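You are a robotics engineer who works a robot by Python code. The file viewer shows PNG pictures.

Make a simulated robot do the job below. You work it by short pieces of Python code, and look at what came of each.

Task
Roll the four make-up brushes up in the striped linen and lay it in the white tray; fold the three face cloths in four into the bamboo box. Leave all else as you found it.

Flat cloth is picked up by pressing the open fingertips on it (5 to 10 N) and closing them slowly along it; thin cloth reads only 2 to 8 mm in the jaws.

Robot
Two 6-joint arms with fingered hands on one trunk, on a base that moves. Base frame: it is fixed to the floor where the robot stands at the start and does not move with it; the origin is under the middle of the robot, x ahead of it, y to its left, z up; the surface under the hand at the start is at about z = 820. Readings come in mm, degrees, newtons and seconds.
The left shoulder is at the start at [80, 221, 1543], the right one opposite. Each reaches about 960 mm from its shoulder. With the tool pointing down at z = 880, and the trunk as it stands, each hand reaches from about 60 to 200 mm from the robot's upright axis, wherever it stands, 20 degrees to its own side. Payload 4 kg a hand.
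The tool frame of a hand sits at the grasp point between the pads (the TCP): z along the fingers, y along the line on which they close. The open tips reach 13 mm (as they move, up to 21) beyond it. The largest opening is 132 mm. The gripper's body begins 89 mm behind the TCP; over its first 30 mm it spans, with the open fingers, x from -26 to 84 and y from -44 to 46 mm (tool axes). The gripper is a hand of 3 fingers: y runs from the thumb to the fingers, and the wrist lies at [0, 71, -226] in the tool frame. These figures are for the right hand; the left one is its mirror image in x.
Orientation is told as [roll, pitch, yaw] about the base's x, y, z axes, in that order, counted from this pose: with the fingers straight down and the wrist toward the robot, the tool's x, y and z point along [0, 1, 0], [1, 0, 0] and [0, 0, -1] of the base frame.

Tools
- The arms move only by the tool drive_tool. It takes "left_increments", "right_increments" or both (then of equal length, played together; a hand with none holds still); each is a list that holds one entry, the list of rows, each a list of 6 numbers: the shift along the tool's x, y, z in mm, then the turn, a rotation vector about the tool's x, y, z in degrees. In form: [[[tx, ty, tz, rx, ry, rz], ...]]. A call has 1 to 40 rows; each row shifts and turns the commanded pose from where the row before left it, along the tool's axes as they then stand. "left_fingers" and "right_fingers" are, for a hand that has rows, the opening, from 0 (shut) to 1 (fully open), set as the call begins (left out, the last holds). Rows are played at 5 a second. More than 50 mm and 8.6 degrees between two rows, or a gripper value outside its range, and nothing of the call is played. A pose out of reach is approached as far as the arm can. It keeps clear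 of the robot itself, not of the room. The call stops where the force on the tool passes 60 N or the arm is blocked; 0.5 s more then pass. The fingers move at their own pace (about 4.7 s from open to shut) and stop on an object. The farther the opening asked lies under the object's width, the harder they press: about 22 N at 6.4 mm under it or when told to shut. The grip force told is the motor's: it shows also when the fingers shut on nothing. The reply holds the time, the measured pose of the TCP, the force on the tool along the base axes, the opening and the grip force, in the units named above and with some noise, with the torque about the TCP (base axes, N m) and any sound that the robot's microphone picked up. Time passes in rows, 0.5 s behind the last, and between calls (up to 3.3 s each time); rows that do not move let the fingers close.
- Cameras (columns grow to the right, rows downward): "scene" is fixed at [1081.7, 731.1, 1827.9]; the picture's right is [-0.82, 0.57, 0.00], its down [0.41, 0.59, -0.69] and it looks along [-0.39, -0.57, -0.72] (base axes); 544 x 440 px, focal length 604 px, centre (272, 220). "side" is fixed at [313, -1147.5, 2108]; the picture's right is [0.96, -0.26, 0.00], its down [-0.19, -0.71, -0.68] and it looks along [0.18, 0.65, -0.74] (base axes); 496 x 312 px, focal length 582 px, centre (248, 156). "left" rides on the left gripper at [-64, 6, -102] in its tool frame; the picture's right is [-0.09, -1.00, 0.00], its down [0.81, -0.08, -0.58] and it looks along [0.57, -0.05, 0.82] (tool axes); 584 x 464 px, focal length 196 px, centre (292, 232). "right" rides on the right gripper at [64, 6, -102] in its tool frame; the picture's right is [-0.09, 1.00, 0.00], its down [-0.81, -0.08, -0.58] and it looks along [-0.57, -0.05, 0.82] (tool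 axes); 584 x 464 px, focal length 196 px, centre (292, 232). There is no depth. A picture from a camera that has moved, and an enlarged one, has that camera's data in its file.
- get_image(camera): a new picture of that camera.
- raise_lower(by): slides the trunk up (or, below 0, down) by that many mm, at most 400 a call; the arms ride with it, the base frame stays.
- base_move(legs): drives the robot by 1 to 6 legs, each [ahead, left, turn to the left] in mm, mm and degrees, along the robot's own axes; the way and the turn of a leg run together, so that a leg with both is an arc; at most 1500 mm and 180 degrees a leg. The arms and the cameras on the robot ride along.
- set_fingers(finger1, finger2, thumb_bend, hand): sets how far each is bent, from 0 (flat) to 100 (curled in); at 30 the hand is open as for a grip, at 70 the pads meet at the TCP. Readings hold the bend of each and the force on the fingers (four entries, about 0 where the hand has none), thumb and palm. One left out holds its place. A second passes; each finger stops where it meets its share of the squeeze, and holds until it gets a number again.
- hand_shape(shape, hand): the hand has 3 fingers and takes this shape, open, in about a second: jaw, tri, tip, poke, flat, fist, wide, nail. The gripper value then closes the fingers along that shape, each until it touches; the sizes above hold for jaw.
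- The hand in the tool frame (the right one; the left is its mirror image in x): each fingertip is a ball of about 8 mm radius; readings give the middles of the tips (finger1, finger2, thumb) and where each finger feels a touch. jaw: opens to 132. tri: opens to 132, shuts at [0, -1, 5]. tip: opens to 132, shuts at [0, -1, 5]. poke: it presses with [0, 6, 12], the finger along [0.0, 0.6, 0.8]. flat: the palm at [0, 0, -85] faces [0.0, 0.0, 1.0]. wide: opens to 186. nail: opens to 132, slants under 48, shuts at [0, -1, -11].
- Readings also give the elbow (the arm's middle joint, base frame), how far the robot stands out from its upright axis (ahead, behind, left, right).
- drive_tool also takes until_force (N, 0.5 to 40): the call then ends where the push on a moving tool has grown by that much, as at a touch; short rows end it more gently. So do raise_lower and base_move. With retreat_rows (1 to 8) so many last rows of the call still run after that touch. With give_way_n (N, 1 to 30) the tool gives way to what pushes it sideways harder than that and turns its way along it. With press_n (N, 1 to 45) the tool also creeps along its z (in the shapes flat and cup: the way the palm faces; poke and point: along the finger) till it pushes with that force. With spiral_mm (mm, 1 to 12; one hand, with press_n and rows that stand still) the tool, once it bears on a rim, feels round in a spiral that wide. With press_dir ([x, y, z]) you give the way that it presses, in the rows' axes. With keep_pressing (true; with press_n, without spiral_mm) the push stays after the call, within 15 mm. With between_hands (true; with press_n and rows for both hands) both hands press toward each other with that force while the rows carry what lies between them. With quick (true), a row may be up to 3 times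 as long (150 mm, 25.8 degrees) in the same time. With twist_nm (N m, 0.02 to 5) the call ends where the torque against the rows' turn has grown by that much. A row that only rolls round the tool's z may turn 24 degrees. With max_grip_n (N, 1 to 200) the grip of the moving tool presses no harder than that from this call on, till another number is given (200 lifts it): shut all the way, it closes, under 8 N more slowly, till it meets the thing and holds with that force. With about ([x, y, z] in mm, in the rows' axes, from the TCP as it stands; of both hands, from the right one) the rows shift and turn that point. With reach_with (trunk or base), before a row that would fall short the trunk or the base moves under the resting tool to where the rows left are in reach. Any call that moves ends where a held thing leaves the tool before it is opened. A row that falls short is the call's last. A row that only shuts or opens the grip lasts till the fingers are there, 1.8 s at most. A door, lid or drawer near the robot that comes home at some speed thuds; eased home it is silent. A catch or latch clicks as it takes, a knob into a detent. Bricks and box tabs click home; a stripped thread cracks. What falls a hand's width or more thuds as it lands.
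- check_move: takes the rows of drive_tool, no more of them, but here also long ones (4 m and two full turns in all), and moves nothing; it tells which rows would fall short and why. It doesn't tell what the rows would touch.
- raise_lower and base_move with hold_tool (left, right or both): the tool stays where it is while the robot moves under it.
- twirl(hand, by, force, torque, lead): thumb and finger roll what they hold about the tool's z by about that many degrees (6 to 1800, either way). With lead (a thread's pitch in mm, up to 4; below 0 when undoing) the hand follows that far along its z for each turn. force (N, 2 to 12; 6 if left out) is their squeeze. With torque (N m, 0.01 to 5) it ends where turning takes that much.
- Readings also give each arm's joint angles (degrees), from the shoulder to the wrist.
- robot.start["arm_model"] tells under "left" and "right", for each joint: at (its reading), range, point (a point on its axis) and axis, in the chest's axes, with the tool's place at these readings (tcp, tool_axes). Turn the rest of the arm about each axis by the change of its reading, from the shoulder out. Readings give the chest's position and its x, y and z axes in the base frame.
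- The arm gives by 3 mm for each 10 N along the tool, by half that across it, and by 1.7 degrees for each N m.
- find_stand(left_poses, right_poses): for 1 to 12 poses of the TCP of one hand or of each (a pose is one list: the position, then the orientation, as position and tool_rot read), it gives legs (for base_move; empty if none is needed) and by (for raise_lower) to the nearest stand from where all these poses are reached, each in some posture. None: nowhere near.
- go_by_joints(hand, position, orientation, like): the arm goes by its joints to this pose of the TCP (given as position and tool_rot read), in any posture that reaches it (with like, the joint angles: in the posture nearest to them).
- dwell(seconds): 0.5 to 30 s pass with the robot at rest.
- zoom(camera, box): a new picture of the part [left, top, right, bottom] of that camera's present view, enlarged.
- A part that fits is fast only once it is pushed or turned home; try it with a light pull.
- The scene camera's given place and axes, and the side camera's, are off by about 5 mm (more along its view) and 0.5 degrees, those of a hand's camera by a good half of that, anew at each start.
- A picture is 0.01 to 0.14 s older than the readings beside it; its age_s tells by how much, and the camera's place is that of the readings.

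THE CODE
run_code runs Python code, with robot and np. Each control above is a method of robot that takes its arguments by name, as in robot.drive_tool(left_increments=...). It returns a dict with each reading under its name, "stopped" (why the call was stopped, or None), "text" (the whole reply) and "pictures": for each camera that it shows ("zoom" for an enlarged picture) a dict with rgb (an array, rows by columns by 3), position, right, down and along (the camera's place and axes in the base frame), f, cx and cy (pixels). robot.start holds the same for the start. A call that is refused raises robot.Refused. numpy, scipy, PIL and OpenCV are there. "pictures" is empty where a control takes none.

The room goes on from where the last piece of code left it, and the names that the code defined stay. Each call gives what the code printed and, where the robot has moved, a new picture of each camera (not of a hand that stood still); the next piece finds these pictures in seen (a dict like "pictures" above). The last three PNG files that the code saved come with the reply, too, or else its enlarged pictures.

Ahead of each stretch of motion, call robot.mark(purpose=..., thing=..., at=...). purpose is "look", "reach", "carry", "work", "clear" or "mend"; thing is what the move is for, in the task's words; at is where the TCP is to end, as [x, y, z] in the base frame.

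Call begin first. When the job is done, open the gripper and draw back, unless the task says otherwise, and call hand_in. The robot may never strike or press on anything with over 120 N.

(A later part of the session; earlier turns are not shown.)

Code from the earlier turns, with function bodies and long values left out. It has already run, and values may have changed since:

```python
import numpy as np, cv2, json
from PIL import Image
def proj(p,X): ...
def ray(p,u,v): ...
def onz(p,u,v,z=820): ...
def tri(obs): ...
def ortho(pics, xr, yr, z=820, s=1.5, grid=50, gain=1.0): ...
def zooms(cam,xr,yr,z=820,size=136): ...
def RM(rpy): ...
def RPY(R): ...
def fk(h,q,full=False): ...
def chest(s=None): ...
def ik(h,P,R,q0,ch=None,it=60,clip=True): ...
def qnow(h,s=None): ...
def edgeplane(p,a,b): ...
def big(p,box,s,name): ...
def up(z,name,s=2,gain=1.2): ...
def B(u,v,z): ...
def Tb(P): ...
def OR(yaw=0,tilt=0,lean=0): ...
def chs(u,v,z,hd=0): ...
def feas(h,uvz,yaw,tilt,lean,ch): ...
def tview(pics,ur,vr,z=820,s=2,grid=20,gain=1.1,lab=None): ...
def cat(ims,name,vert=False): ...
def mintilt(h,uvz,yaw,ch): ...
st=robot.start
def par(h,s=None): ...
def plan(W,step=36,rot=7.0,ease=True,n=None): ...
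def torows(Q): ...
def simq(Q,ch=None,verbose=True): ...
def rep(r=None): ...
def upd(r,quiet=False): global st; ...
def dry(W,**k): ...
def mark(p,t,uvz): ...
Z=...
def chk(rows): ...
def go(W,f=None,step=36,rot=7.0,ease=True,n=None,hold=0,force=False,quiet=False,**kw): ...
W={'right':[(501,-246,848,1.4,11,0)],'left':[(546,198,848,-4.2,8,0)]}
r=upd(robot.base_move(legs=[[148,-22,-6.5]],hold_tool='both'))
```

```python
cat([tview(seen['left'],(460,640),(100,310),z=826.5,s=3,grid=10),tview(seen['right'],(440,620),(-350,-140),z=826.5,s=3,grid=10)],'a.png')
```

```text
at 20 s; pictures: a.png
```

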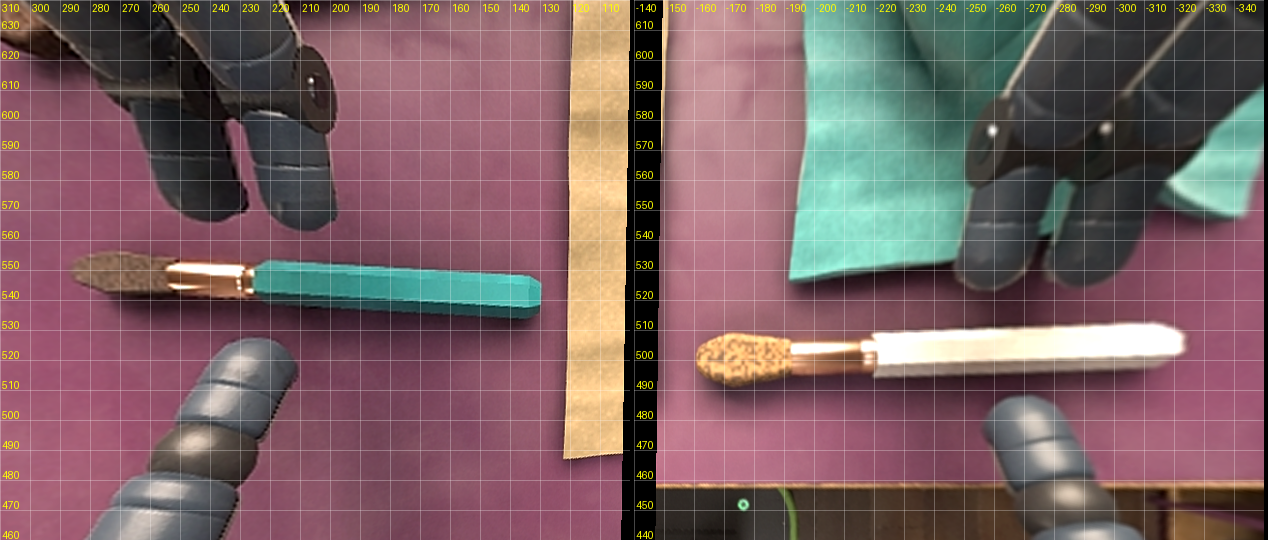

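```python
W={'right':[(502,-244,824,2.2,0,0)],'left':[(545,198,824,-3.3,0,0)]}
r=go(W,step=8,rot=3)
r=upd(robot.drive_tool(left_increments=[[Z]*5],right_increments=[[Z]*5],press_n=3));print(r.get('left_touch'),r.get('right_touch'))
```

```text
t 21.5 stopped: None | chest [ 151.  -14. 1543.]
  left [545.3 197.7 822.6  -3.3   0.3   0.2] F [-0.9, -0.2, 0.1] w 27.4 g 0.0 ff [0.0, 0.0, 0.0, 0.0, 0.0] q [-2.0, 4.0, 72.0, -1.0, -115.0, -1.0]
  right [ 501.9 -244.4  824.2    2.1    1.9    0.1] F [0.5, 0.9, 1.2] w 26.3 g 0.0 ff [0.1, 0.1, 0.0, 0.1, 0.1] q [1.0, -4.0, 81.0, -2.0, -115.0, -4.0]
t 22.8 stopped: None | chest [ 151.  -14. 1543.]
  left [545.6 197.6 818.3  -3.3  -0.   -0.2] F [-0.6, 0.3, 2.1] w 27.4 g 0.1 ff [0.0, 0.1, 0.0, 0.0, 1.8] q [-2.0, 4.0, 70.0, -1.0, -114.0, -2.0]
  right [ 502.2 -244.7  822.8    2.1    1.9    0.1] F [0.2, -0.3, 0.7] w 26.3 g 0.1 ff [0.1, 0.0, 0.0, 0.1, 0.0] q [1.0, -4.0, 81.0, -2.0, -115.0, -4.0]
[None, None, [2.1, -22.0, -1.7]] None
at 23 s; pictures: scene, right, left, side
```

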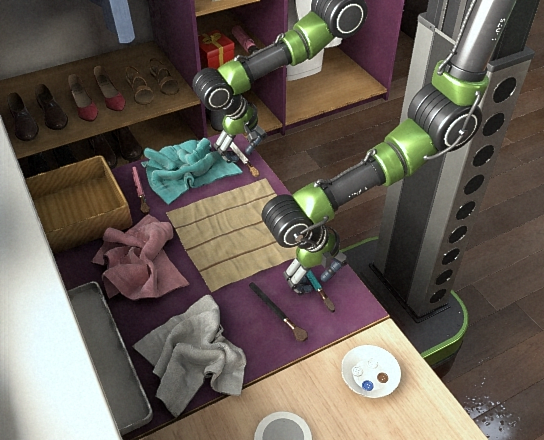

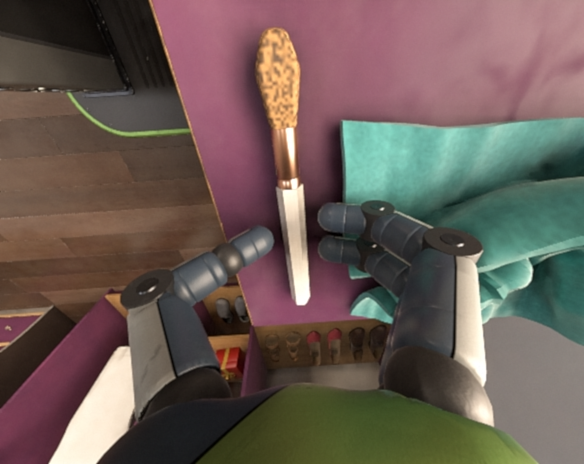

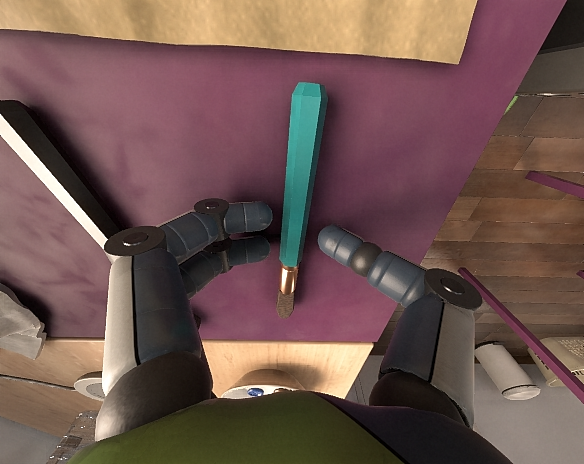

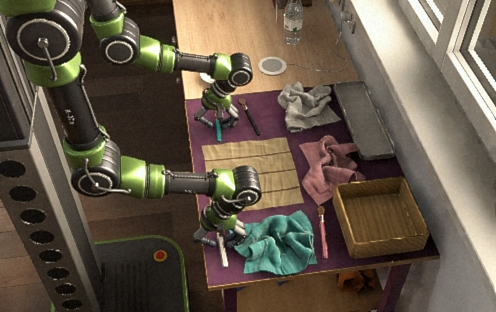

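```python
r=go({'right':[(502,-244,819.2,2.2,1.6,0)]},n=2,force=True);print(r.get('right_touch'))
r=upd(robot.drive_tool(left_increments=[[Z]*9],right_increments=[[Z]*9],press_n=3,left_fingers=0,right_fingers=0,max_grip_n=5));print(r.get('left_touch'),r.get('right_touch'),r['left_fingertips'],r['right_fingertips'])
```

```text
t 23.5 stopped: None | chest [ 151.  -14. 1543.]
  left [545.7 197.6 818.5  -3.3  -0.1  -0.2] F [-1.4, 0.5, 3.5] w 27.4 g 0.1 ff [0.1, 0.1, 0.0, 0.1, 3.2] q [-2.0, 4.0, 70.0, -1.0, -115.0, -2.0]
  right [ 501.7 -244.1  819.1    2.1    1.1   -0.2] F [-0.4, 0.5, 1.7] w 26.3 g 0.1 ff [0.0, 0.0, 0.0, 0.0, 1.0] q [1.0, -3.0, 79.0, -2.0, -115.0, -3.0]
[None, None, [1.3, -21.3, -0.7]]
t 26.7 stopped: None | chest [ 151.  -14. 1543.]
  left [545.8 197.8 818.2  -3.3  -0.   -0.2] F [-0.1, -0.9, 2.3] w 9.4 g 4.9 ff [2.5, 2.5, 0.1, 0.0, 4.3] q [-2.0, 4.0, 70.0, -1.0, -114.0, -2.0]
  right [ 502.5 -243.9  819.2    2.1    1.2   -0.2] F [-0.1, 0.7, 2.8] w 7.6 g 5.2 ff [2.8, 2.7, 0.0, 0.0, 6.6] q [1.0, -3.0, 79.0, -2.0, -115.0, -3.0]
[[-10.5, 6.9, -8.5], [11.6, 6.9, -8.8], [0.4, -7.7, -8.4]] [[11.2, 7.5, -6.4], [-11.3, 5.9, -6.2], [-0.5, -7.0, -7.8]] [[-12.1, 12.6, -10.4], [12.0, 14.0, -10.5], [0.0, -13.4, -12.1]] [[11.8, 12.0, -10.0], [-12.5, 12.0, -10.5], [0.0, -12.9, -12.4]]
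at 27 s; pictures: scene, right, left, side
```

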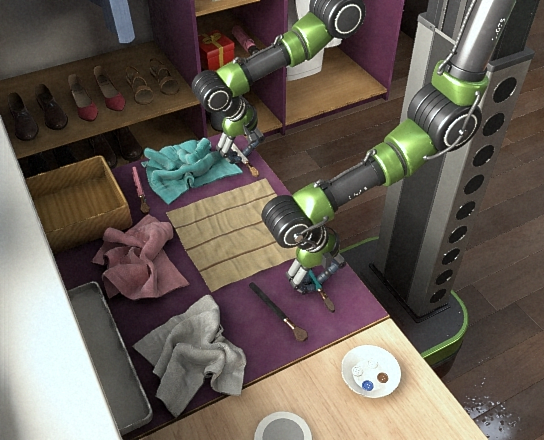

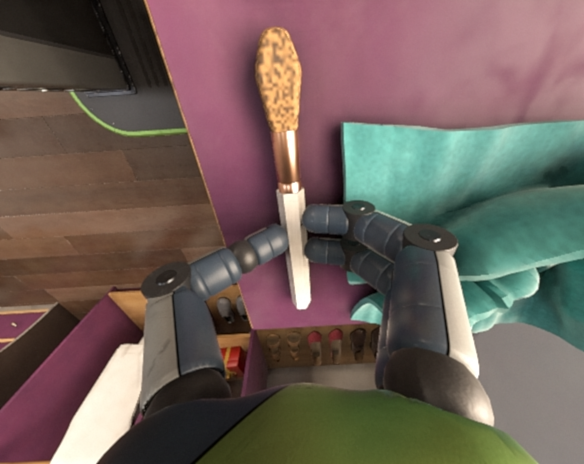

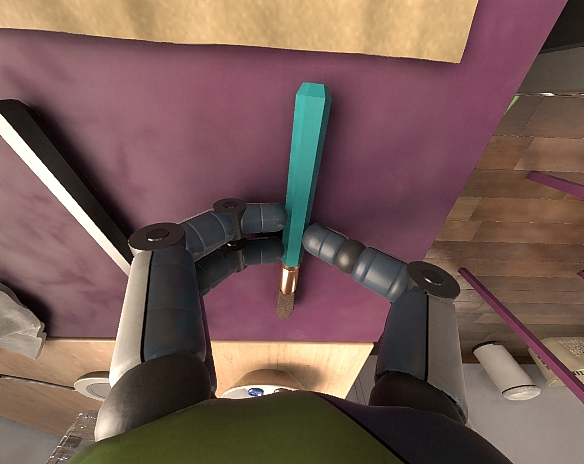

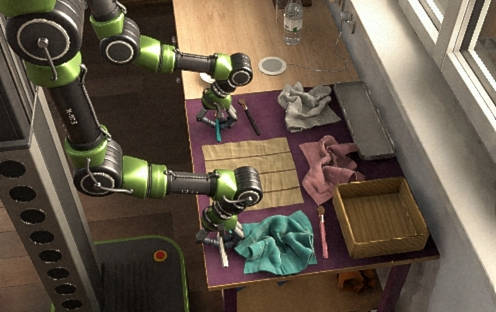

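```python
a=robot.zoom(camera='left',box=[235,180,355,275])['pictures']['zoom'];b=robot.zoom(camera='right',box=[235,180,355,275])['pictures']['zoom']
def im(z,g=1.3,s=1): 
    I=Image.fromarray(np.clip(z['rgb']*float(g),0,255).astype(np.uint8));return I.resize((int(I.width*s),int(I.height*s)),Image.BICUBIC)
cat([im(a,1.6),im(b,1.6)],'a.png')
def zat(cam,uvz,size=90):
    p=robot.get_image(camera=cam)['pictures'][cam];h,w=p['rgb'].shape[:2]
    (u,v),_=proj(p,B(*uvz));bw=size;bh=size*h/w
    l=min(max(u-bw/2,0),w-bw);t=min(max(v-bh/2,0),h-bh)
    return robot.zoom(camera=cam,box=[int(l),int(t),int(l+bw),int(t+bh)])['pictures']['zoom']
cat([im(zat('scene',(546,198,840))),im(zat('scene',(502,-244,840)))],'b.png')
cat([im(zat('side',(546,198,840),82)),im(zat('side',(502,-244,840),82))],'c.png')
```

```text
at 27 s; pictures: a.png, b.png, c.png
```

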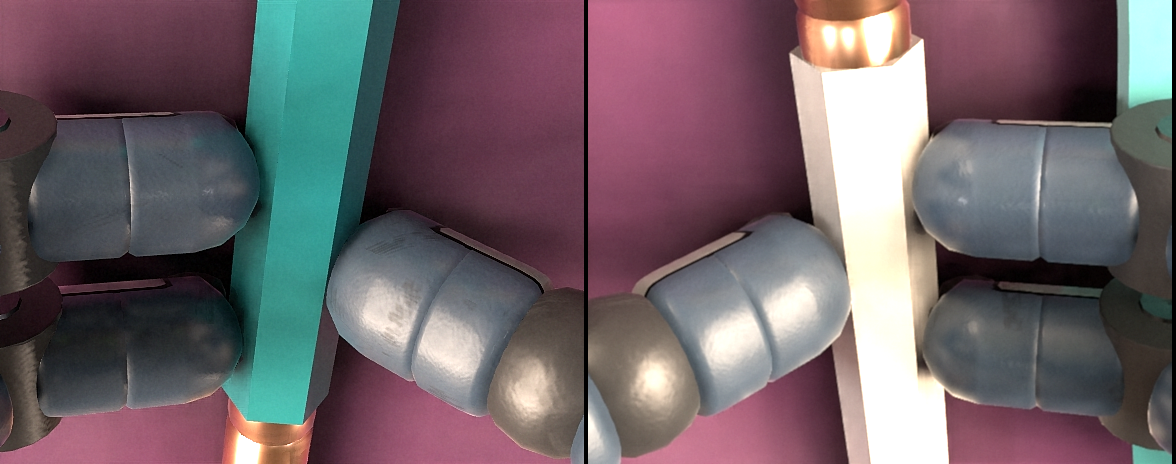

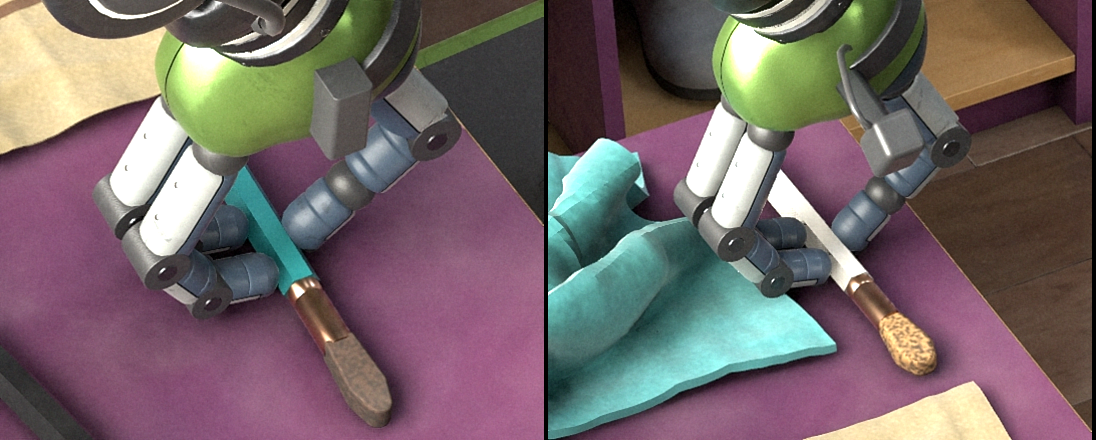

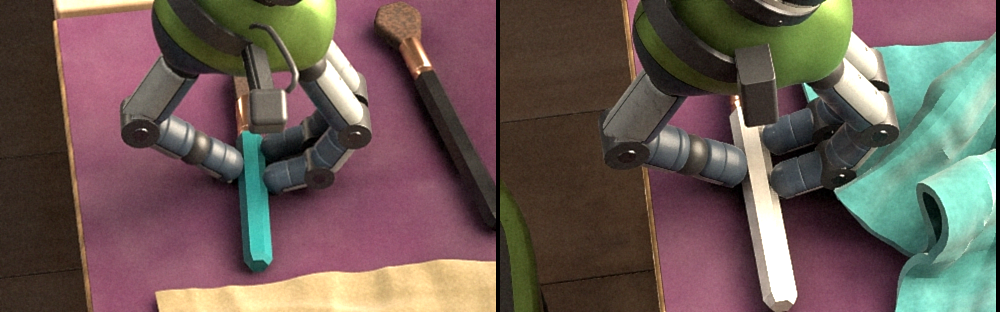

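```python
mark('carry','white and teal make-up brushes to the striped linen',(645,-17,840))
r=upd(robot.raise_lower(by=30,until_force=15));print(r.get('left_touch'),r.get('right_touch'),r['left_fingertips'],r['right_fingertips'])
```

```text
t 29.4 stopped: None | chest [ 152.  -14. 1572.]
  left [545.5 198.1 847.   -3.3  -0.   -0.3] F [-0.4, 0.8, -1.0] w 6.8 g 5.2 ff [1.9, 1.9, 0.0, 0.1, 3.4] q [-2.0, 4.0, 70.0, -1.0, -114.0, -2.0]
  right [ 502.2 -244.   848.2    2.1    1.1   -0.2] F [0.9, 0.2, -0.1] w 6.5 g 5.0 ff [2.1, 2.4, 0.0, 0.0, 3.9] q [1.0, -3.0, 79.0, -2.0, -115.0, -3.0]
[[-11.0, 4.6, -4.5], [11.8, 5.0, -4.9], [-0.2, -6.0, -8.9]] [[11.2, 5.5, -6.3], [-11.0, 6.0, -4.1], [-0.5, -5.0, -9.0]] [[-12.4, 11.2, -11.4], [12.0, 10.8, -11.0], [0.1, -11.4, -12.7]] [[12.8, 12.6, -10.9], [-12.5, 12.0, -10.5], [0.0, -10.9, -12.1]]
at 29 s; pictures: scene, right, left, side
```

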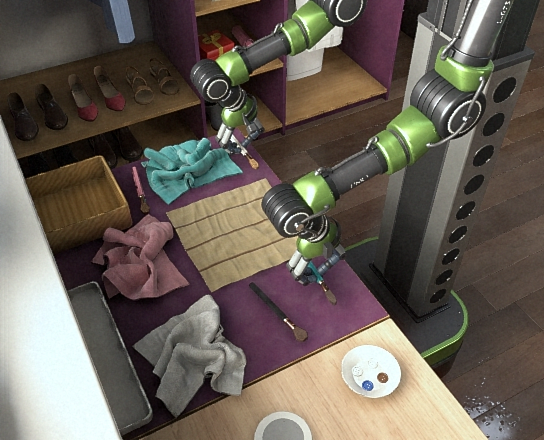

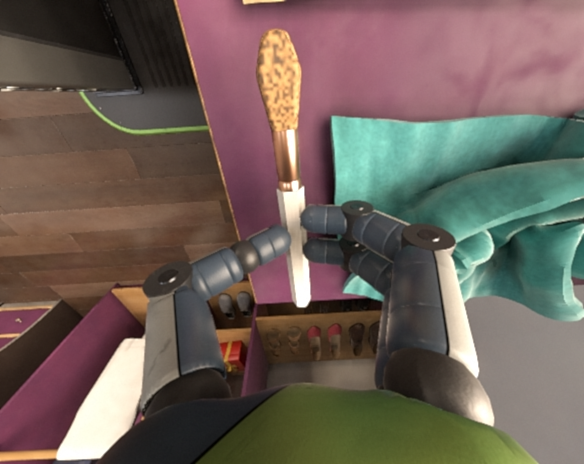

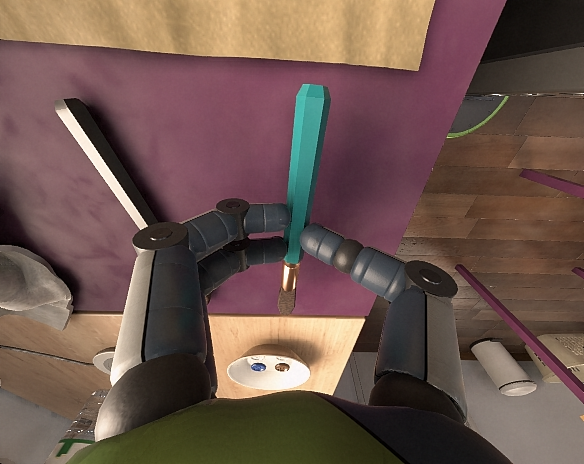

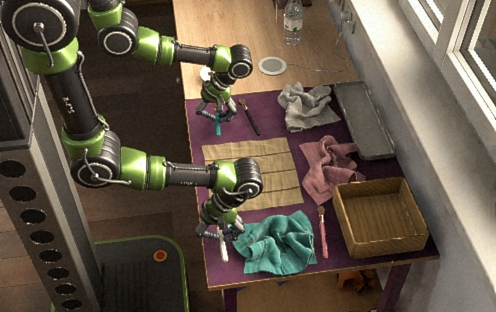

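```python
W={'right':[(508,-236,872,14,10,0),(545,-170,890,70,10,0),(610,-75,882,135,3,0),(660,-24,856,180,0,0)],
   'left':[(548,198,868,-14,9,0),(560,200,882,-70,8,0),(585,205,882,-125,3,0),(610,205,882,-158,0,0)]}
Q,rows=plan(W,step=25,rot=6.5);simq(Q);print(chk(rows))
r=go(W,step=25,rot=6.5);print(r.get('left_touch'),r.get('right_touch'))
cat([tview(seen['right'],(560,780),(-170,140),z=864,s=2.2,grid=20),tview(seen['right'],(560,780),(-170,140),z=821,s=2.2,grid=20)],'a.png')
```

```text
right 30 rows; margins [ 74.  57.  56. 121.   1.  38.] err 0.0 end [ -30.   10.   65.  -29.  -42. -134.] maxstep 7.0
left 30 rows; margins [ 94.  57.  57. 122.   1.  30.] err 0.0 end [  -5.   -8.   89.  -23.  -47. -142.] maxstep 6.0
every row is in reach
left fingertips at the last pose, as now bent (base frame): [[615.0, 144.0, 893.0], [622.0, 121.0, 892.0], [640.0, 139.0, 895.0]]
right fingertips at the last pose, as now bent (base frame): [[639.0, -107.0, 868.0], [642.0, -83.0, 868.0], [664.0, -97.0, 869.0]]
t 36.7 stopped: None | chest [ 152.  -13. 1572.]
  left [ 610.4  203.7  881.4 -157.9    0.2    0.4] F [-0.5, 0.5, -1.0] w 6.5 g 4.7 ff [2.6, 1.9, 0.1, 0.1, 4.1] q [-6.0, -8.0, 90.0, -25.0, -47.0, -141.0]
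  right [658.5 -24.  856.7 179.9   0.6   0.1] F [0.6, 0.3, 0.4] w 6.5 g 4.4 ff [2.1, 2.4, 0.1, 0.0, 3.8] q [-31.0, 8.0, 67.0, -29.0, -43.0, -133.0]
[[-10.0, 4.7, -5.2], [12.5, 5.7, -5.0], [0.3, -5.6, -8.8]] [[12.6, 6.7, -5.6], [-10.8, 5.6, -5.4], [-0.4, -4.5, -9.0]]
at 37 s; pictures: scene, right, left, side, a.png
```

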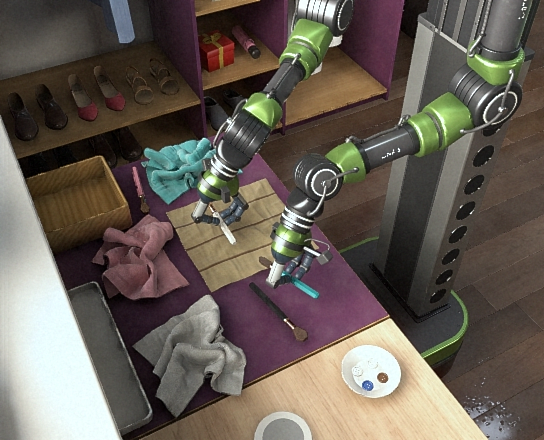

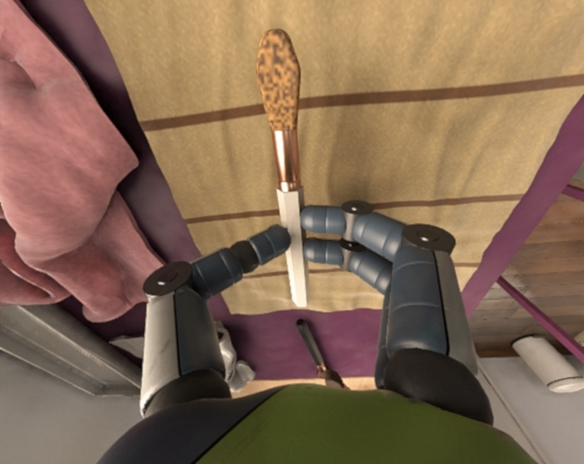

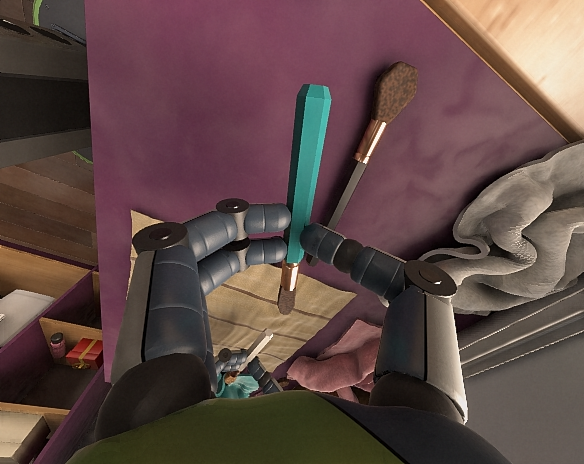

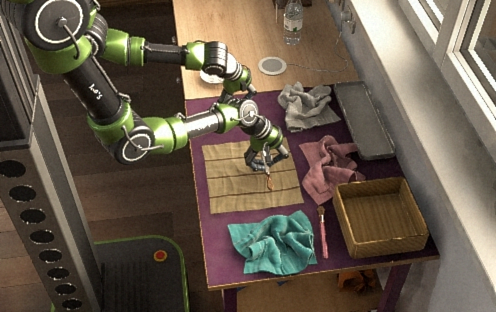

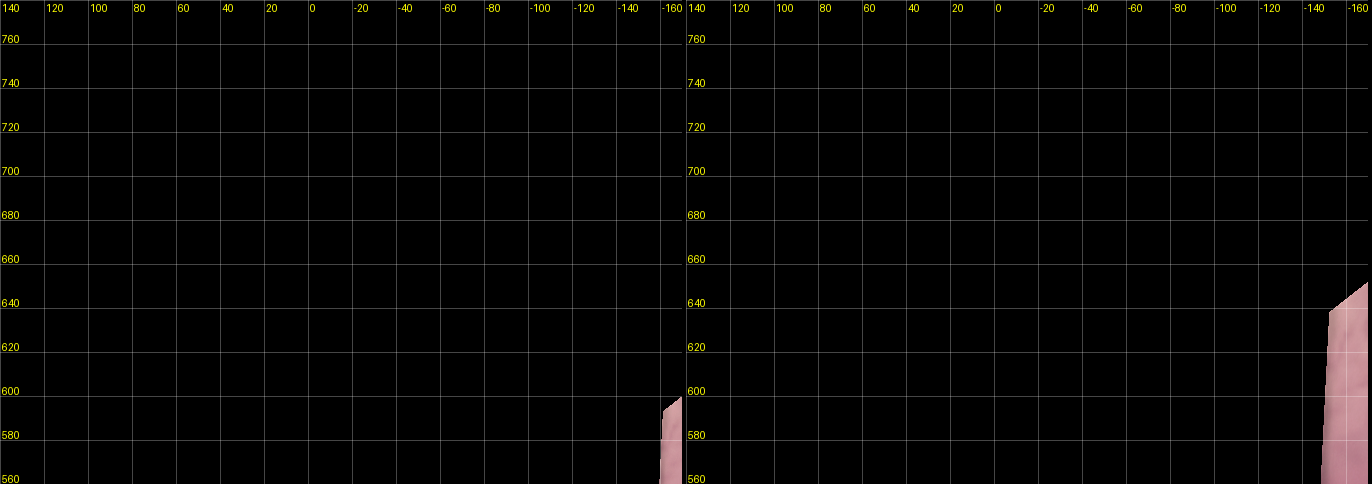

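```python
cam=dict(position=np.array([64,6,-102.]),right=np.array([-.093,.9957,0]),down=np.array([-.815,-.0755,-.5742]),along=np.array([-.5716,-.0543,.8187]),f=195.8,cx=292,cy=232)
def onx(u,v,x):
    d=ray(cam,u,v);return (cam['position']+d*(x-64)/d[0]).round(1)
for n,(u,v,x) in {'jaw132 thumb kn':(157,283,11),'jaw132 f kn':(456,241,23),'jaw132 f dj':(433,201,21),'jaw26 thumb kn':(182,271,11),'jaw26 thumb outer':(160,280,11),'jaw26 f kn':(414,236,23),'jaw26 f outer':(440,238,23),'jaw26 f dj':(359,203,21),
  'jaw8 thumb kn':(196,268,11),'jaw8 f kn':(397,233,23),'jaw0 thumb kn':(207,266,11),'jaw0 f kn':(386,232,23),
  'nail26 thumb kn':(147,288,11),'nail26 thumb outer':(121,297,11),'nail26 f kn':(452,240,23),'nail26 f outer':(483,245,23),'nail26 f dj':(377,208,21),'nail8 thumb kn':(166,278,11),'nail8 f kn':(429,237,23)}.items(): print(n,onx(u,v,x))
S1=zooms('scene',(600,1100),(-480,-150),size=100);D1=zooms('side',(600,1100),(-480,-150),size=90)
cat([tview(S1,(680,1080),(-380,-120),z=826),tview(D1,(680,1080),(-380,-120),z=826)],'a.png')
cat([tview(S1,(760,1080),(-380,-120),z=891),tview(D1,(760,1080),(-380,-120),z=891)],'b.png')
tview(seen['right'],(560,800),(-170,140),z=821,s=2.5).save('c.png')
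```

```text
jaw132 thumb kn [ 11.  -50.  -52.7]
jaw132 f kn [ 23.   52.3 -54.7]
jaw132 f dj [ 21.   62.9 -25.2]
jaw26 thumb kn [ 11.  -42.9 -47.2]
jaw26 thumb outer [ 11.  -49.6 -51.3]
jaw26 f kn [ 23.   41.8 -50.8]
jaw26 f outer [ 23.   48.8 -52.7]
jaw26 f dj [ 21.   32.5 -21.5]
jaw8 thumb kn [ 11.  -37.6 -46.1]
jaw8 f kn [ 23.   37.4 -48.5]
jaw0 thumb kn [ 11.  -33.4 -45.4]
jaw0 f kn [ 23.   34.2 -47.5]
nail26 thumb kn [ 11.  -52.6 -54.9]
nail26 thumb outer [ 11.  -60.1 -58.3]
nail26 f kn [ 23.   51.5 -54.1]
nail26 f outer [ 23.   58.2 -57.3]
nail26 f dj [ 21.   38.5 -27.3]
nail8 thumb kn [ 11.  -47.7 -50.5]
nail8 f kn [ 23.   45.9 -51.9]
at 37 s; pictures: a.png, b.png, c.png
```

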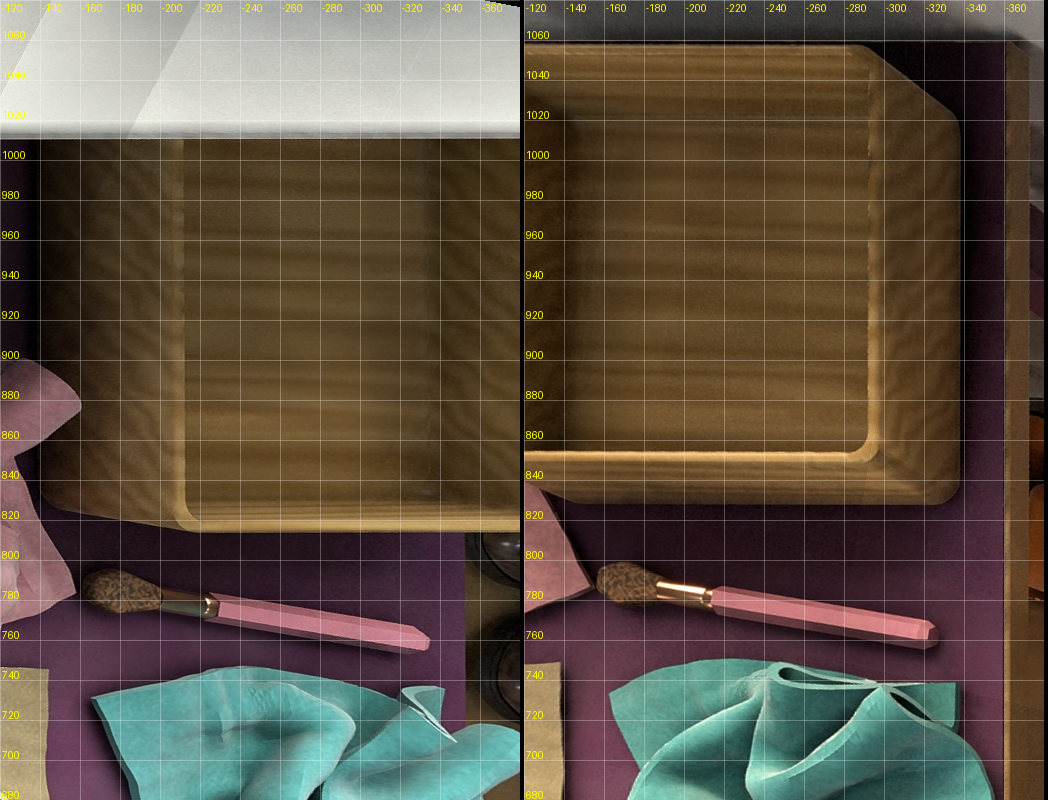

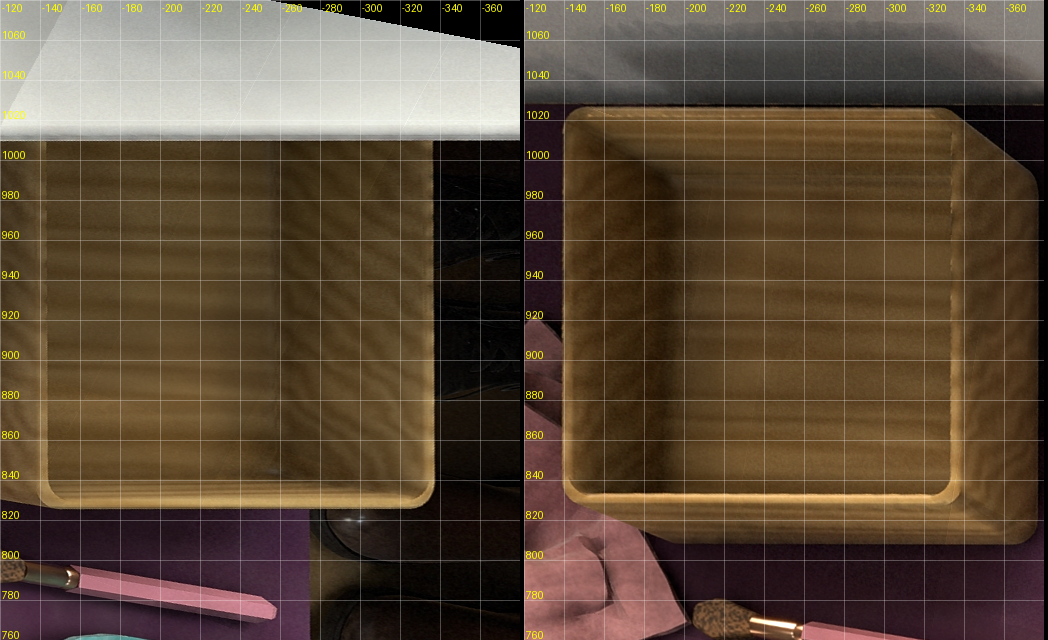

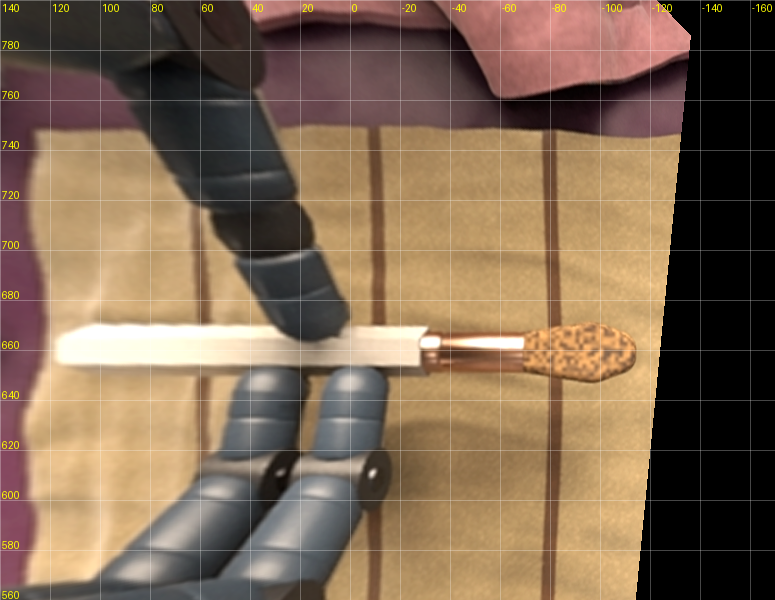

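```python
rep()
for h,p,yaws in [('right',(769,-278,819),(171,168,165,162)),('left',(652,218,819),(-170,-167))]:
  for tl in [0,3,7]:
    for ln in [0,4,-4]:
        print(h,tl,ln,[ (y,ik(h,B(*p),OR(y,tl,ln),qnow(h),clip=False)[0][[2,3,4,5]].round(0).tolist()) for y in yaws])
```

```text
t 36.7 stopped: None | chest [ 152.  -13. 1572.]
  left [ 610.4  203.7  881.4 -157.9    0.2    0.4] F [-0.5, 0.5, -1.0] w 6.5 g 4.7 ff [2.6, 1.9, 0.1, 0.1, 4.1] q [-6.0, -8.0, 90.0, -25.0, -47.0, -141.0]
  right [658.5 -24.  856.7 179.9   0.6   0.1] F [0.6, 0.3, 0.4] w 6.5 g 4.4 ff [2.1, 2.4, 0.1, 0.0, 3.8] q [-31.0, 8.0, 67.0, -29.0, -43.0, -133.0]
right 0 0 [(171, [32.0, -10.0, -19.0, -167.0]), (168, [32.0, -16.0, -20.0, -158.0]), (165, [32.0, -22.0, -21.0, -150.0]), (162, [31.0, -28.0, -22.0, -142.0])]
right 0 4 [(171, [32.0, 3.0, -19.0, -178.0]), (168, [32.0, -4.0, -19.0, -169.0]), (165, [31.0, -10.0, -20.0, -160.0]), (162, [31.0, -16.0, -21.0, -152.0])]
right 0 -4 [(171, [32.0, -23.0, -20.0, -156.0]), (168, [31.0, -29.0, -21.0, -147.0]), (165, [31.0, -34.0, -22.0, -140.0]), (162, [30.0, -39.0, -23.0, -133.0])]
right 3 0 [(171, [36.0, -10.0, -17.0, -166.0]), (168, [36.0, -17.0, -18.0, -157.0]), (165, [36.0, -24.0, -19.0, -148.0]), (162, [35.0, -29.0, -20.0, -140.0])]
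right 3 4 [(171, [36.0, 4.0, -17.0, -179.0]), (168, [36.0, -3.0, -18.0, -169.0]), (165, [36.0, -10.0, -18.0, -160.0]), (162, [35.0, -16.0, -19.0, -151.0])]
right 3 -4 [(171, [36.0, -25.0, -18.0, -154.0]), (168, [35.0, -31.0, -19.0, -145.0]), (165, [35.0, -36.0, -20.0, -137.0]), (162, [34.0, -41.0, -22.0, -130.0])]
right 7 0 [(171, [40.0, -11.0, -14.0, -165.0]), (168, [40.0, -20.0, -15.0, -154.0]), (165, [40.0, -27.0, -16.0, -144.0]), (162, [39.0, -34.0, -17.0, -135.0])]
right 7 4 [(171, [39.0, 7.0, -14.0, -182.0]), (168, [39.0, -2.0, -14.0, -170.0]), (165, [39.0, -11.0, -15.0, -159.0]), (162, [39.0, -18.0, -16.0, -149.0])]
right 7 -4 [(171, [40.0, -29.0, -15.0, -149.0]), (168, [39.0, -36.0, -16.0, -139.0]), (165, [39.0, -42.0, -18.0, -131.0]), (162, [38.0, -47.0, -19.0, -124.0])]
left 0 0 [(-170, [68.0, -13.0, -31.0, -161.0]), (-167, [68.0, -17.0, -32.0, -155.0])]
left 0 4 [(-170, [68.0, -22.0, -32.0, -154.0]), (-167, [68.0, -25.0, -33.0, -148.0])]
left 0 -4 [(-170, [68.0, -4.0, -30.0, -169.0]), (-167, [68.0, -8.0, -31.0, -162.0])]
left 3 0 [(-170, [69.0, -14.0, -27.0, -159.0]), (-167, [69.0, -19.0, -28.0, -153.0])]
left 3 4 [(-170, [69.0, -24.0, -29.0, -151.0]), (-167, [69.0, -28.0, -30.0, -145.0])]
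left 3 -4 [(-170, [69.0, -4.0, -27.0, -168.0]), (-167, [69.0, -9.0, -28.0, -161.0])]
left 7 0 [(-170, [70.0, -17.0, -23.0, -156.0]), (-167, [70.0, -23.0, -24.0, -149.0])]
left 7 4 [(-170, [70.0, -29.0, -24.0, -146.0]), (-167, [70.0, -34.0, -26.0, -139.0])]
left 7 -4 [(-170, [70.0, -4.0, -22.0, -168.0]), (-167, [70.0, -10.0, -23.0, -160.0])]
at 37 s; pictures: none, as the robot has not moved
```

```python
def pic(c): return robot.get_image(camera=c)['pictures'][c]
def intool(h,p,u,v,z=-6):
    R=RM(st[h+'_tool_rot']);P=np.array(st[h+'_position']);d=R.T@ray(p,u,v);o=R.T@(p['position']-P)
    return (o+d*(z-o[2])/d[2]).round(1)
pl=pic('left');print(intool('left',pl,313,88),intool('left',pl,286,312))
mark('carry','white make-up brush onto the striped linen',(661,-22,823))
r=go({'right':[(661,-22,823.5,180,0,0)]},step=12)
r=upd(robot.drive_tool(right_increments=[[Z]*3],right_fingers=23/132))
```

```text
[-66.5  -2.1  -6. ] [84.9 -2.8 -6. ]
t 37.9 stopped: None | chest [ 152.  -13. 1572.]
  left [ 610.6  203.7  881.4 -157.9    0.1    0.4] F [-0.6, 0.7, -0.8] w 6.5 g 5.3 ff [2.6, 2.0, 0.0, 0.0, 4.0] q [-6.0, -9.0, 90.0, -25.0, -47.0, -141.0]
  right [661.5 -21.6 823.8 180.3  -0.2  -0.3] F [0.7, 0.3, 0.2] w 6.5 g 5.6 ff [2.0, 2.4, 0.0, 0.0, 3.9] q [-31.0, 12.0, 56.0, -33.0, -37.0, -129.0]
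t 39.4 stopped: None | chest [ 152.  -13. 1572.]
  left [ 610.5  203.6  881.5 -157.9    0.1    0.4] F [-0.7, 0.6, -0.8] w 6.5 g 5.4 ff [2.7, 1.9, 0.0, 0.0, 4.1] q [-6.0, -8.0, 90.0, -25.0, -47.0, -141.0]
  right [661.3 -21.8 823.8 180.3  -0.1  -0.2] F [0.5, 0.2, 0.8] w 22.3 g 0.1 ff [0.0, 0.0, 0.0, 0.0, 0.0] q [-31.0, 12.0, 56.0, -33.0, -37.0, -129.0]
at 39 s; pictures: scene, right, side
```

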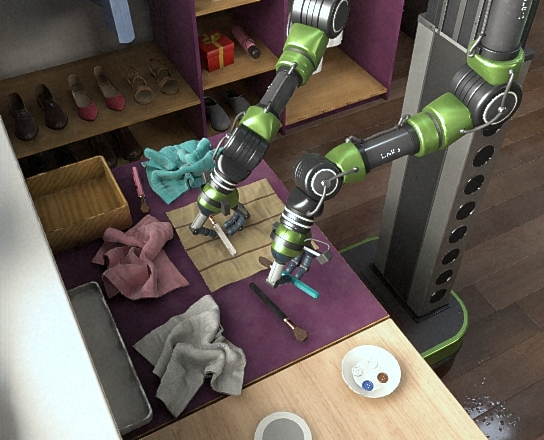

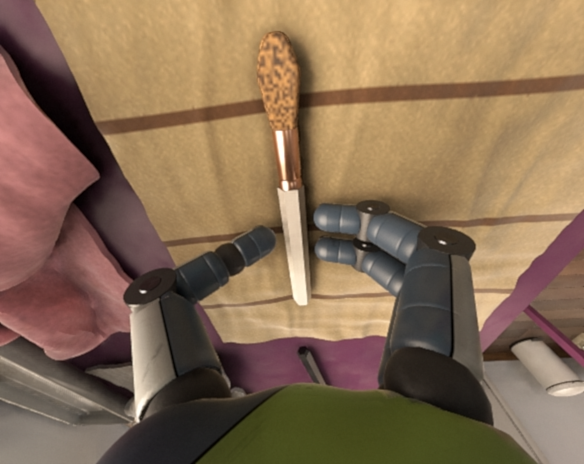

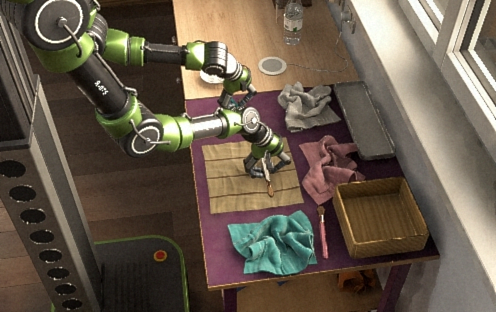

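```python
mark('carry','teal make-up brush onto the striped linen; right hand to the pink brush',(641,-14,836))
W={'right':[(661,-24,850,180,0,0),(690,-130,893,176,3,0),(750,-255,893,171,7,0),(764,-276,872,170,8,0)],
   'left':[(612,200,881,-160,0,0),(625,135,876,-169,0,0),(640,10,862,-179,0,0),(641,-14,848,-180,0,0)]}
r=go(W,step=28)
pr=pic('right');pl=pic('left')
cat([tview(pl,(580,760),(-130,110),z=828.5,s=2.5,grid=10),tview(pr,(700,880),(-370,-130),z=826.5,s=2.5,grid=10)],'a.png')
tview(pr,(700,880),(-370,-130),z=891,s=2.5,grid=10).save('b.png')
```

```text
t 43.4 stopped: None | chest [ 153.  -15. 1572.]
  left [ 640.3  -13.5  848.4 -180.2   -0.    -0.2] F [-0.5, 0.7, -0.7] w 6.5 g 5.5 ff [2.8, 2.0, 0.1, 0.0, 4.0] q [-33.0, 7.0, 67.0, -30.0, -43.0, -130.0]
  right [ 764.8 -275.5  870.1  170.     7.7   -0. ] F [0.5, -0.8, 0.0] w 22.3 g 0.1 ff [0.0, 0.0, 0.0, 0.0, 0.0] q [3.0, 12.0, 62.0, -8.0, -27.0, -167.0]
at 43 s; pictures: scene, right, left, side, a.png, b.png
```

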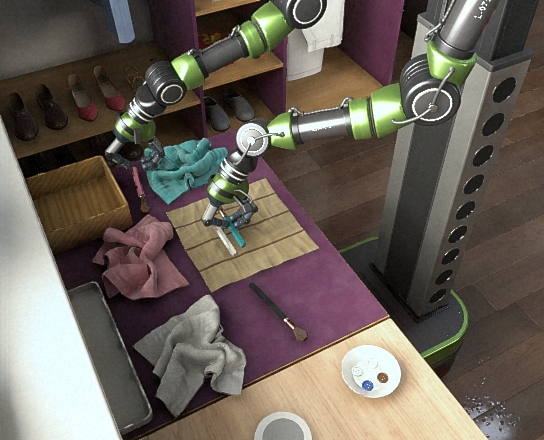

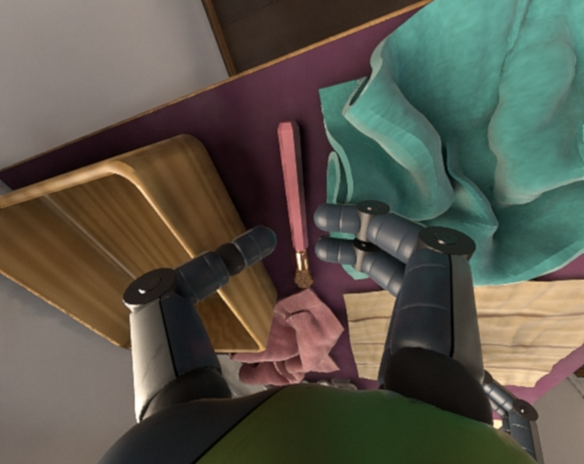

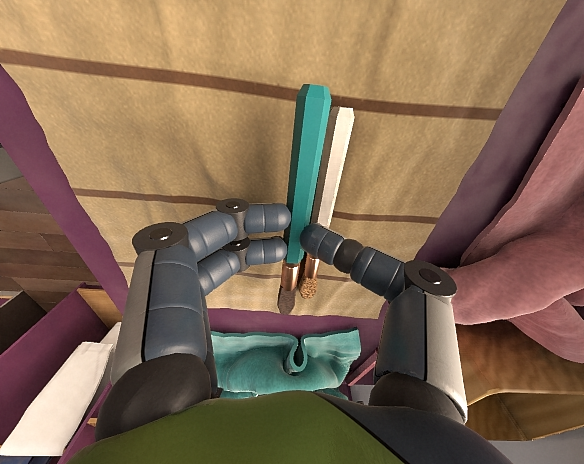

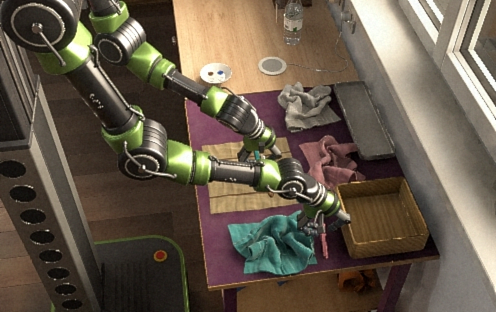

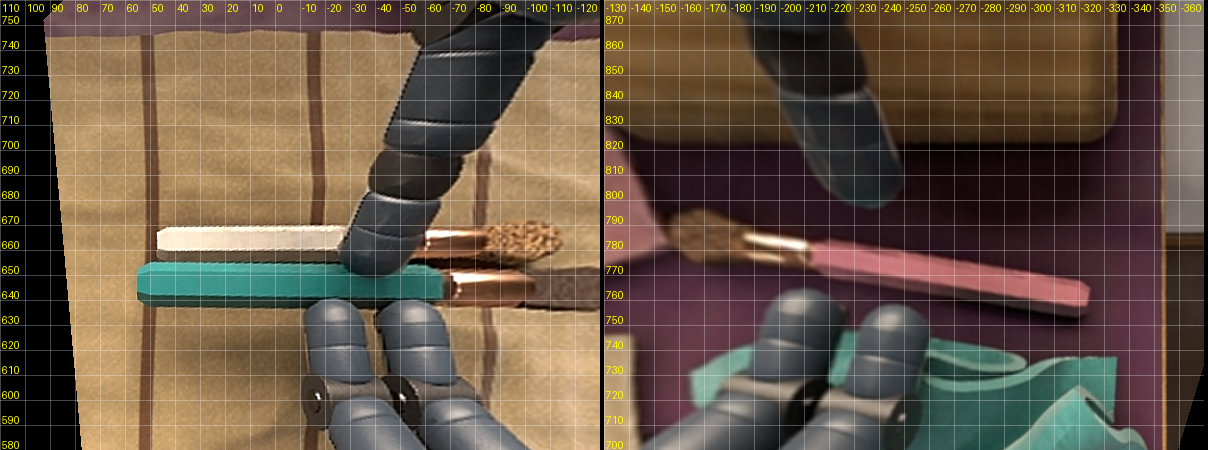

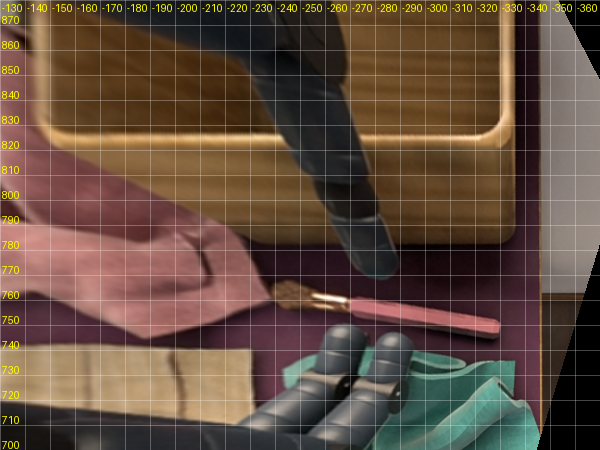

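```python
mark('reach','pink make-up brush; left hand sets the teal brush down',(770,-274,822))
W={'right':[(768,-274,850,170,10,0),(769.5,-274,825,170,10,0)],'left':[(642.5,-14,839,-180,0,0),(642.5,-14,835,-180,0,0)]}
r=go(W,step=9,until_force=5)
print(r.get('left_touch'),r.get('right_touch'))
r=upd(robot.drive_tool(left_increments=[[Z]*3],left_fingers=23/132))
cat([im(robot.zoom(camera='right',box=[100,90,440,360])['pictures']['zoom'],1.8),im(zat('side',(770,-274,850),82),1.6,1.2)],'a.png')
```

```text
t 45.8 stopped: stopped in row 7 (right hand): the force on the tool changed by as much as was asked; the commanded pose now lies on the row's line, as far along as the tool got | chest [ 153.  -15. 1572.]
  left [ 643.   -13.7  835.7 -180.2   -0.1   -0.1] F [-0.1, 0.5, -0.1] w 5.8 g 4.9 ff [2.4, 1.8, 0.1, 0.0, 4.0] q [-33.0, 8.0, 63.0, -32.0, -41.0, -129.0]
  right [ 769.4 -273.8  836.   170.    10.     0.4] F [-0.3, -0.4, 0.6] w 23.0 g 0.1 ff [0.0, 0.0, 0.0, 0.0, 0.2] q [3.0, 15.0, 51.0, -12.0, -17.0, -163.0]
[[-10.2, 5.9, -3.4], [14.0, 5.8, -4.1], [0.3, -6.0, -8.2]] None
t 47.6 stopped: None | chest [ 153.  -15. 1572.]
  left [ 642.7  -13.7  835.9 -180.2   -0.    -0.1] F [-0.3, 0.4, 0.4] w 21.2 g 0.1 ff [0.0, 0.0, 0.0, 0.0, 0.0] q [-33.0, 8.0, 63.0, -32.0, -41.0, -129.0]
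  right [ 769.1 -273.9  836.1  169.9    9.9    0.4] F [0.0, -0.7, 0.3] w 23.0 g 0.0 ff [0.0, 0.0, 0.0, 0.0, 0.1] q [3.0, 15.0, 51.0, -12.0, -17.0, -163.0]
at 48 s; pictures: scene, right, left, side, a.png
```

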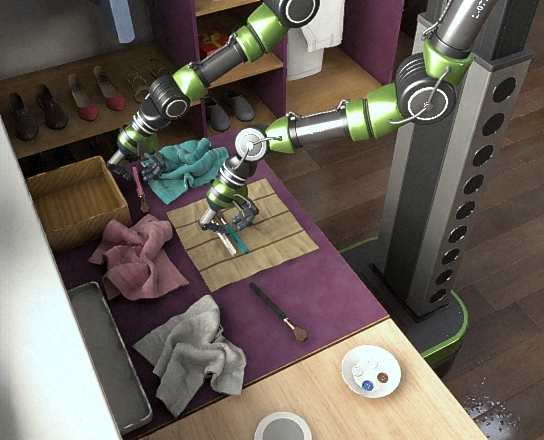

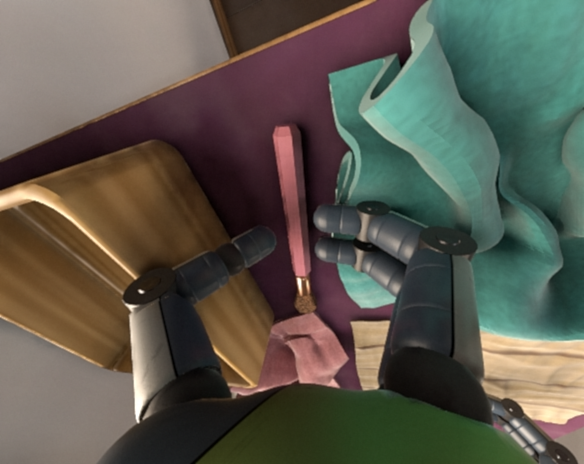

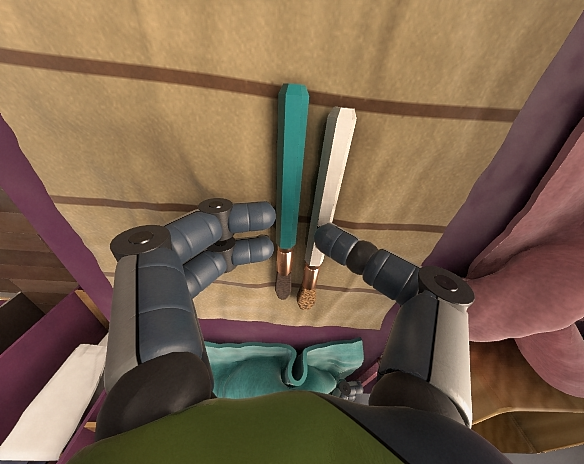

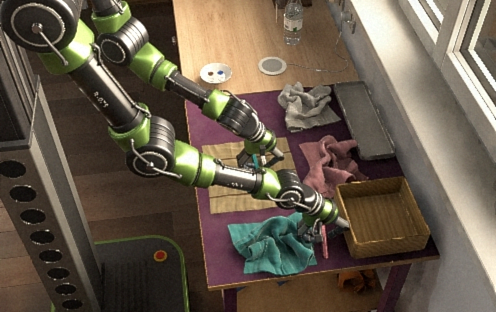

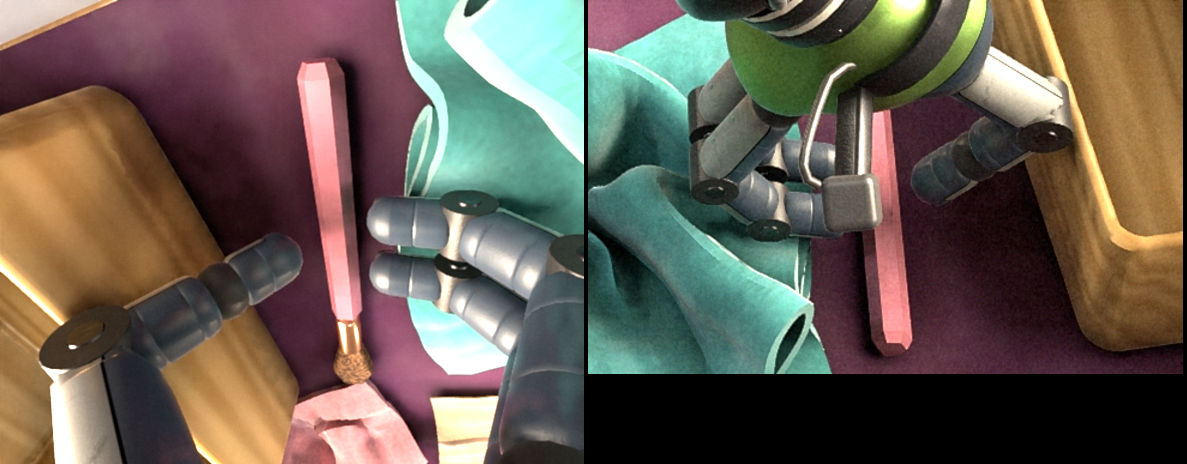

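```python
zs=zat('side',(770,-274,850),82);pr=pic('right')
R=RM(st['right_tool_rot']);P=np.array(st['right_position'])
for n,a,b in [('thumb kn',((1045-588)/1.2,136/1.2),(147,288)),('f kn',((714-588)/1.2,191/1.2),(452,240)),('f dj',((768-588)/1.2,231/1.2),(377,208)),('handle end',((893-588)/1.2,350/1.2),(286,126))]:
    X,e=tri([(zs,*a),(pr,*b)]);print(n,Tb(X).round(1),(R.T@(X-P)).round(1),np.round(e,1))
D2=zooms('side',(760,1100),(-480,-150),size=90);S2=zooms('scene',(760,1100),(-480,-150),size=100)
cat([tview(S2,(760,1080),(-380,-120),z=891),tview(D2,(760,1080),(-380,-120),z=891)],'a.png')
cat([tview(pic('left'),(580,760),(-130,110),z=828.5,s=2.5,grid=10),tview(pr,(700,880),(-370,-130),z=826.5,s=2.5,grid=10)],'b.png')
```

```text
thumb kn [ 819.6 -287.5  892.7] [  2.7 -60.9 -47.2] [0.2 0.2]
f kn [ 702.5 -281.3  874.3] [ 17.3  56.9 -49.1] [1.2 1.2]
f dj [ 722.7 -286.4  853.9] [ 19.7  39.8 -25.6] [0.2 0.2]
handle end [ 761.1 -323.6  823.8] [50.8  1.1 10.4] [1.2 1.2]
at 48 s; pictures: a.png, b.png
```

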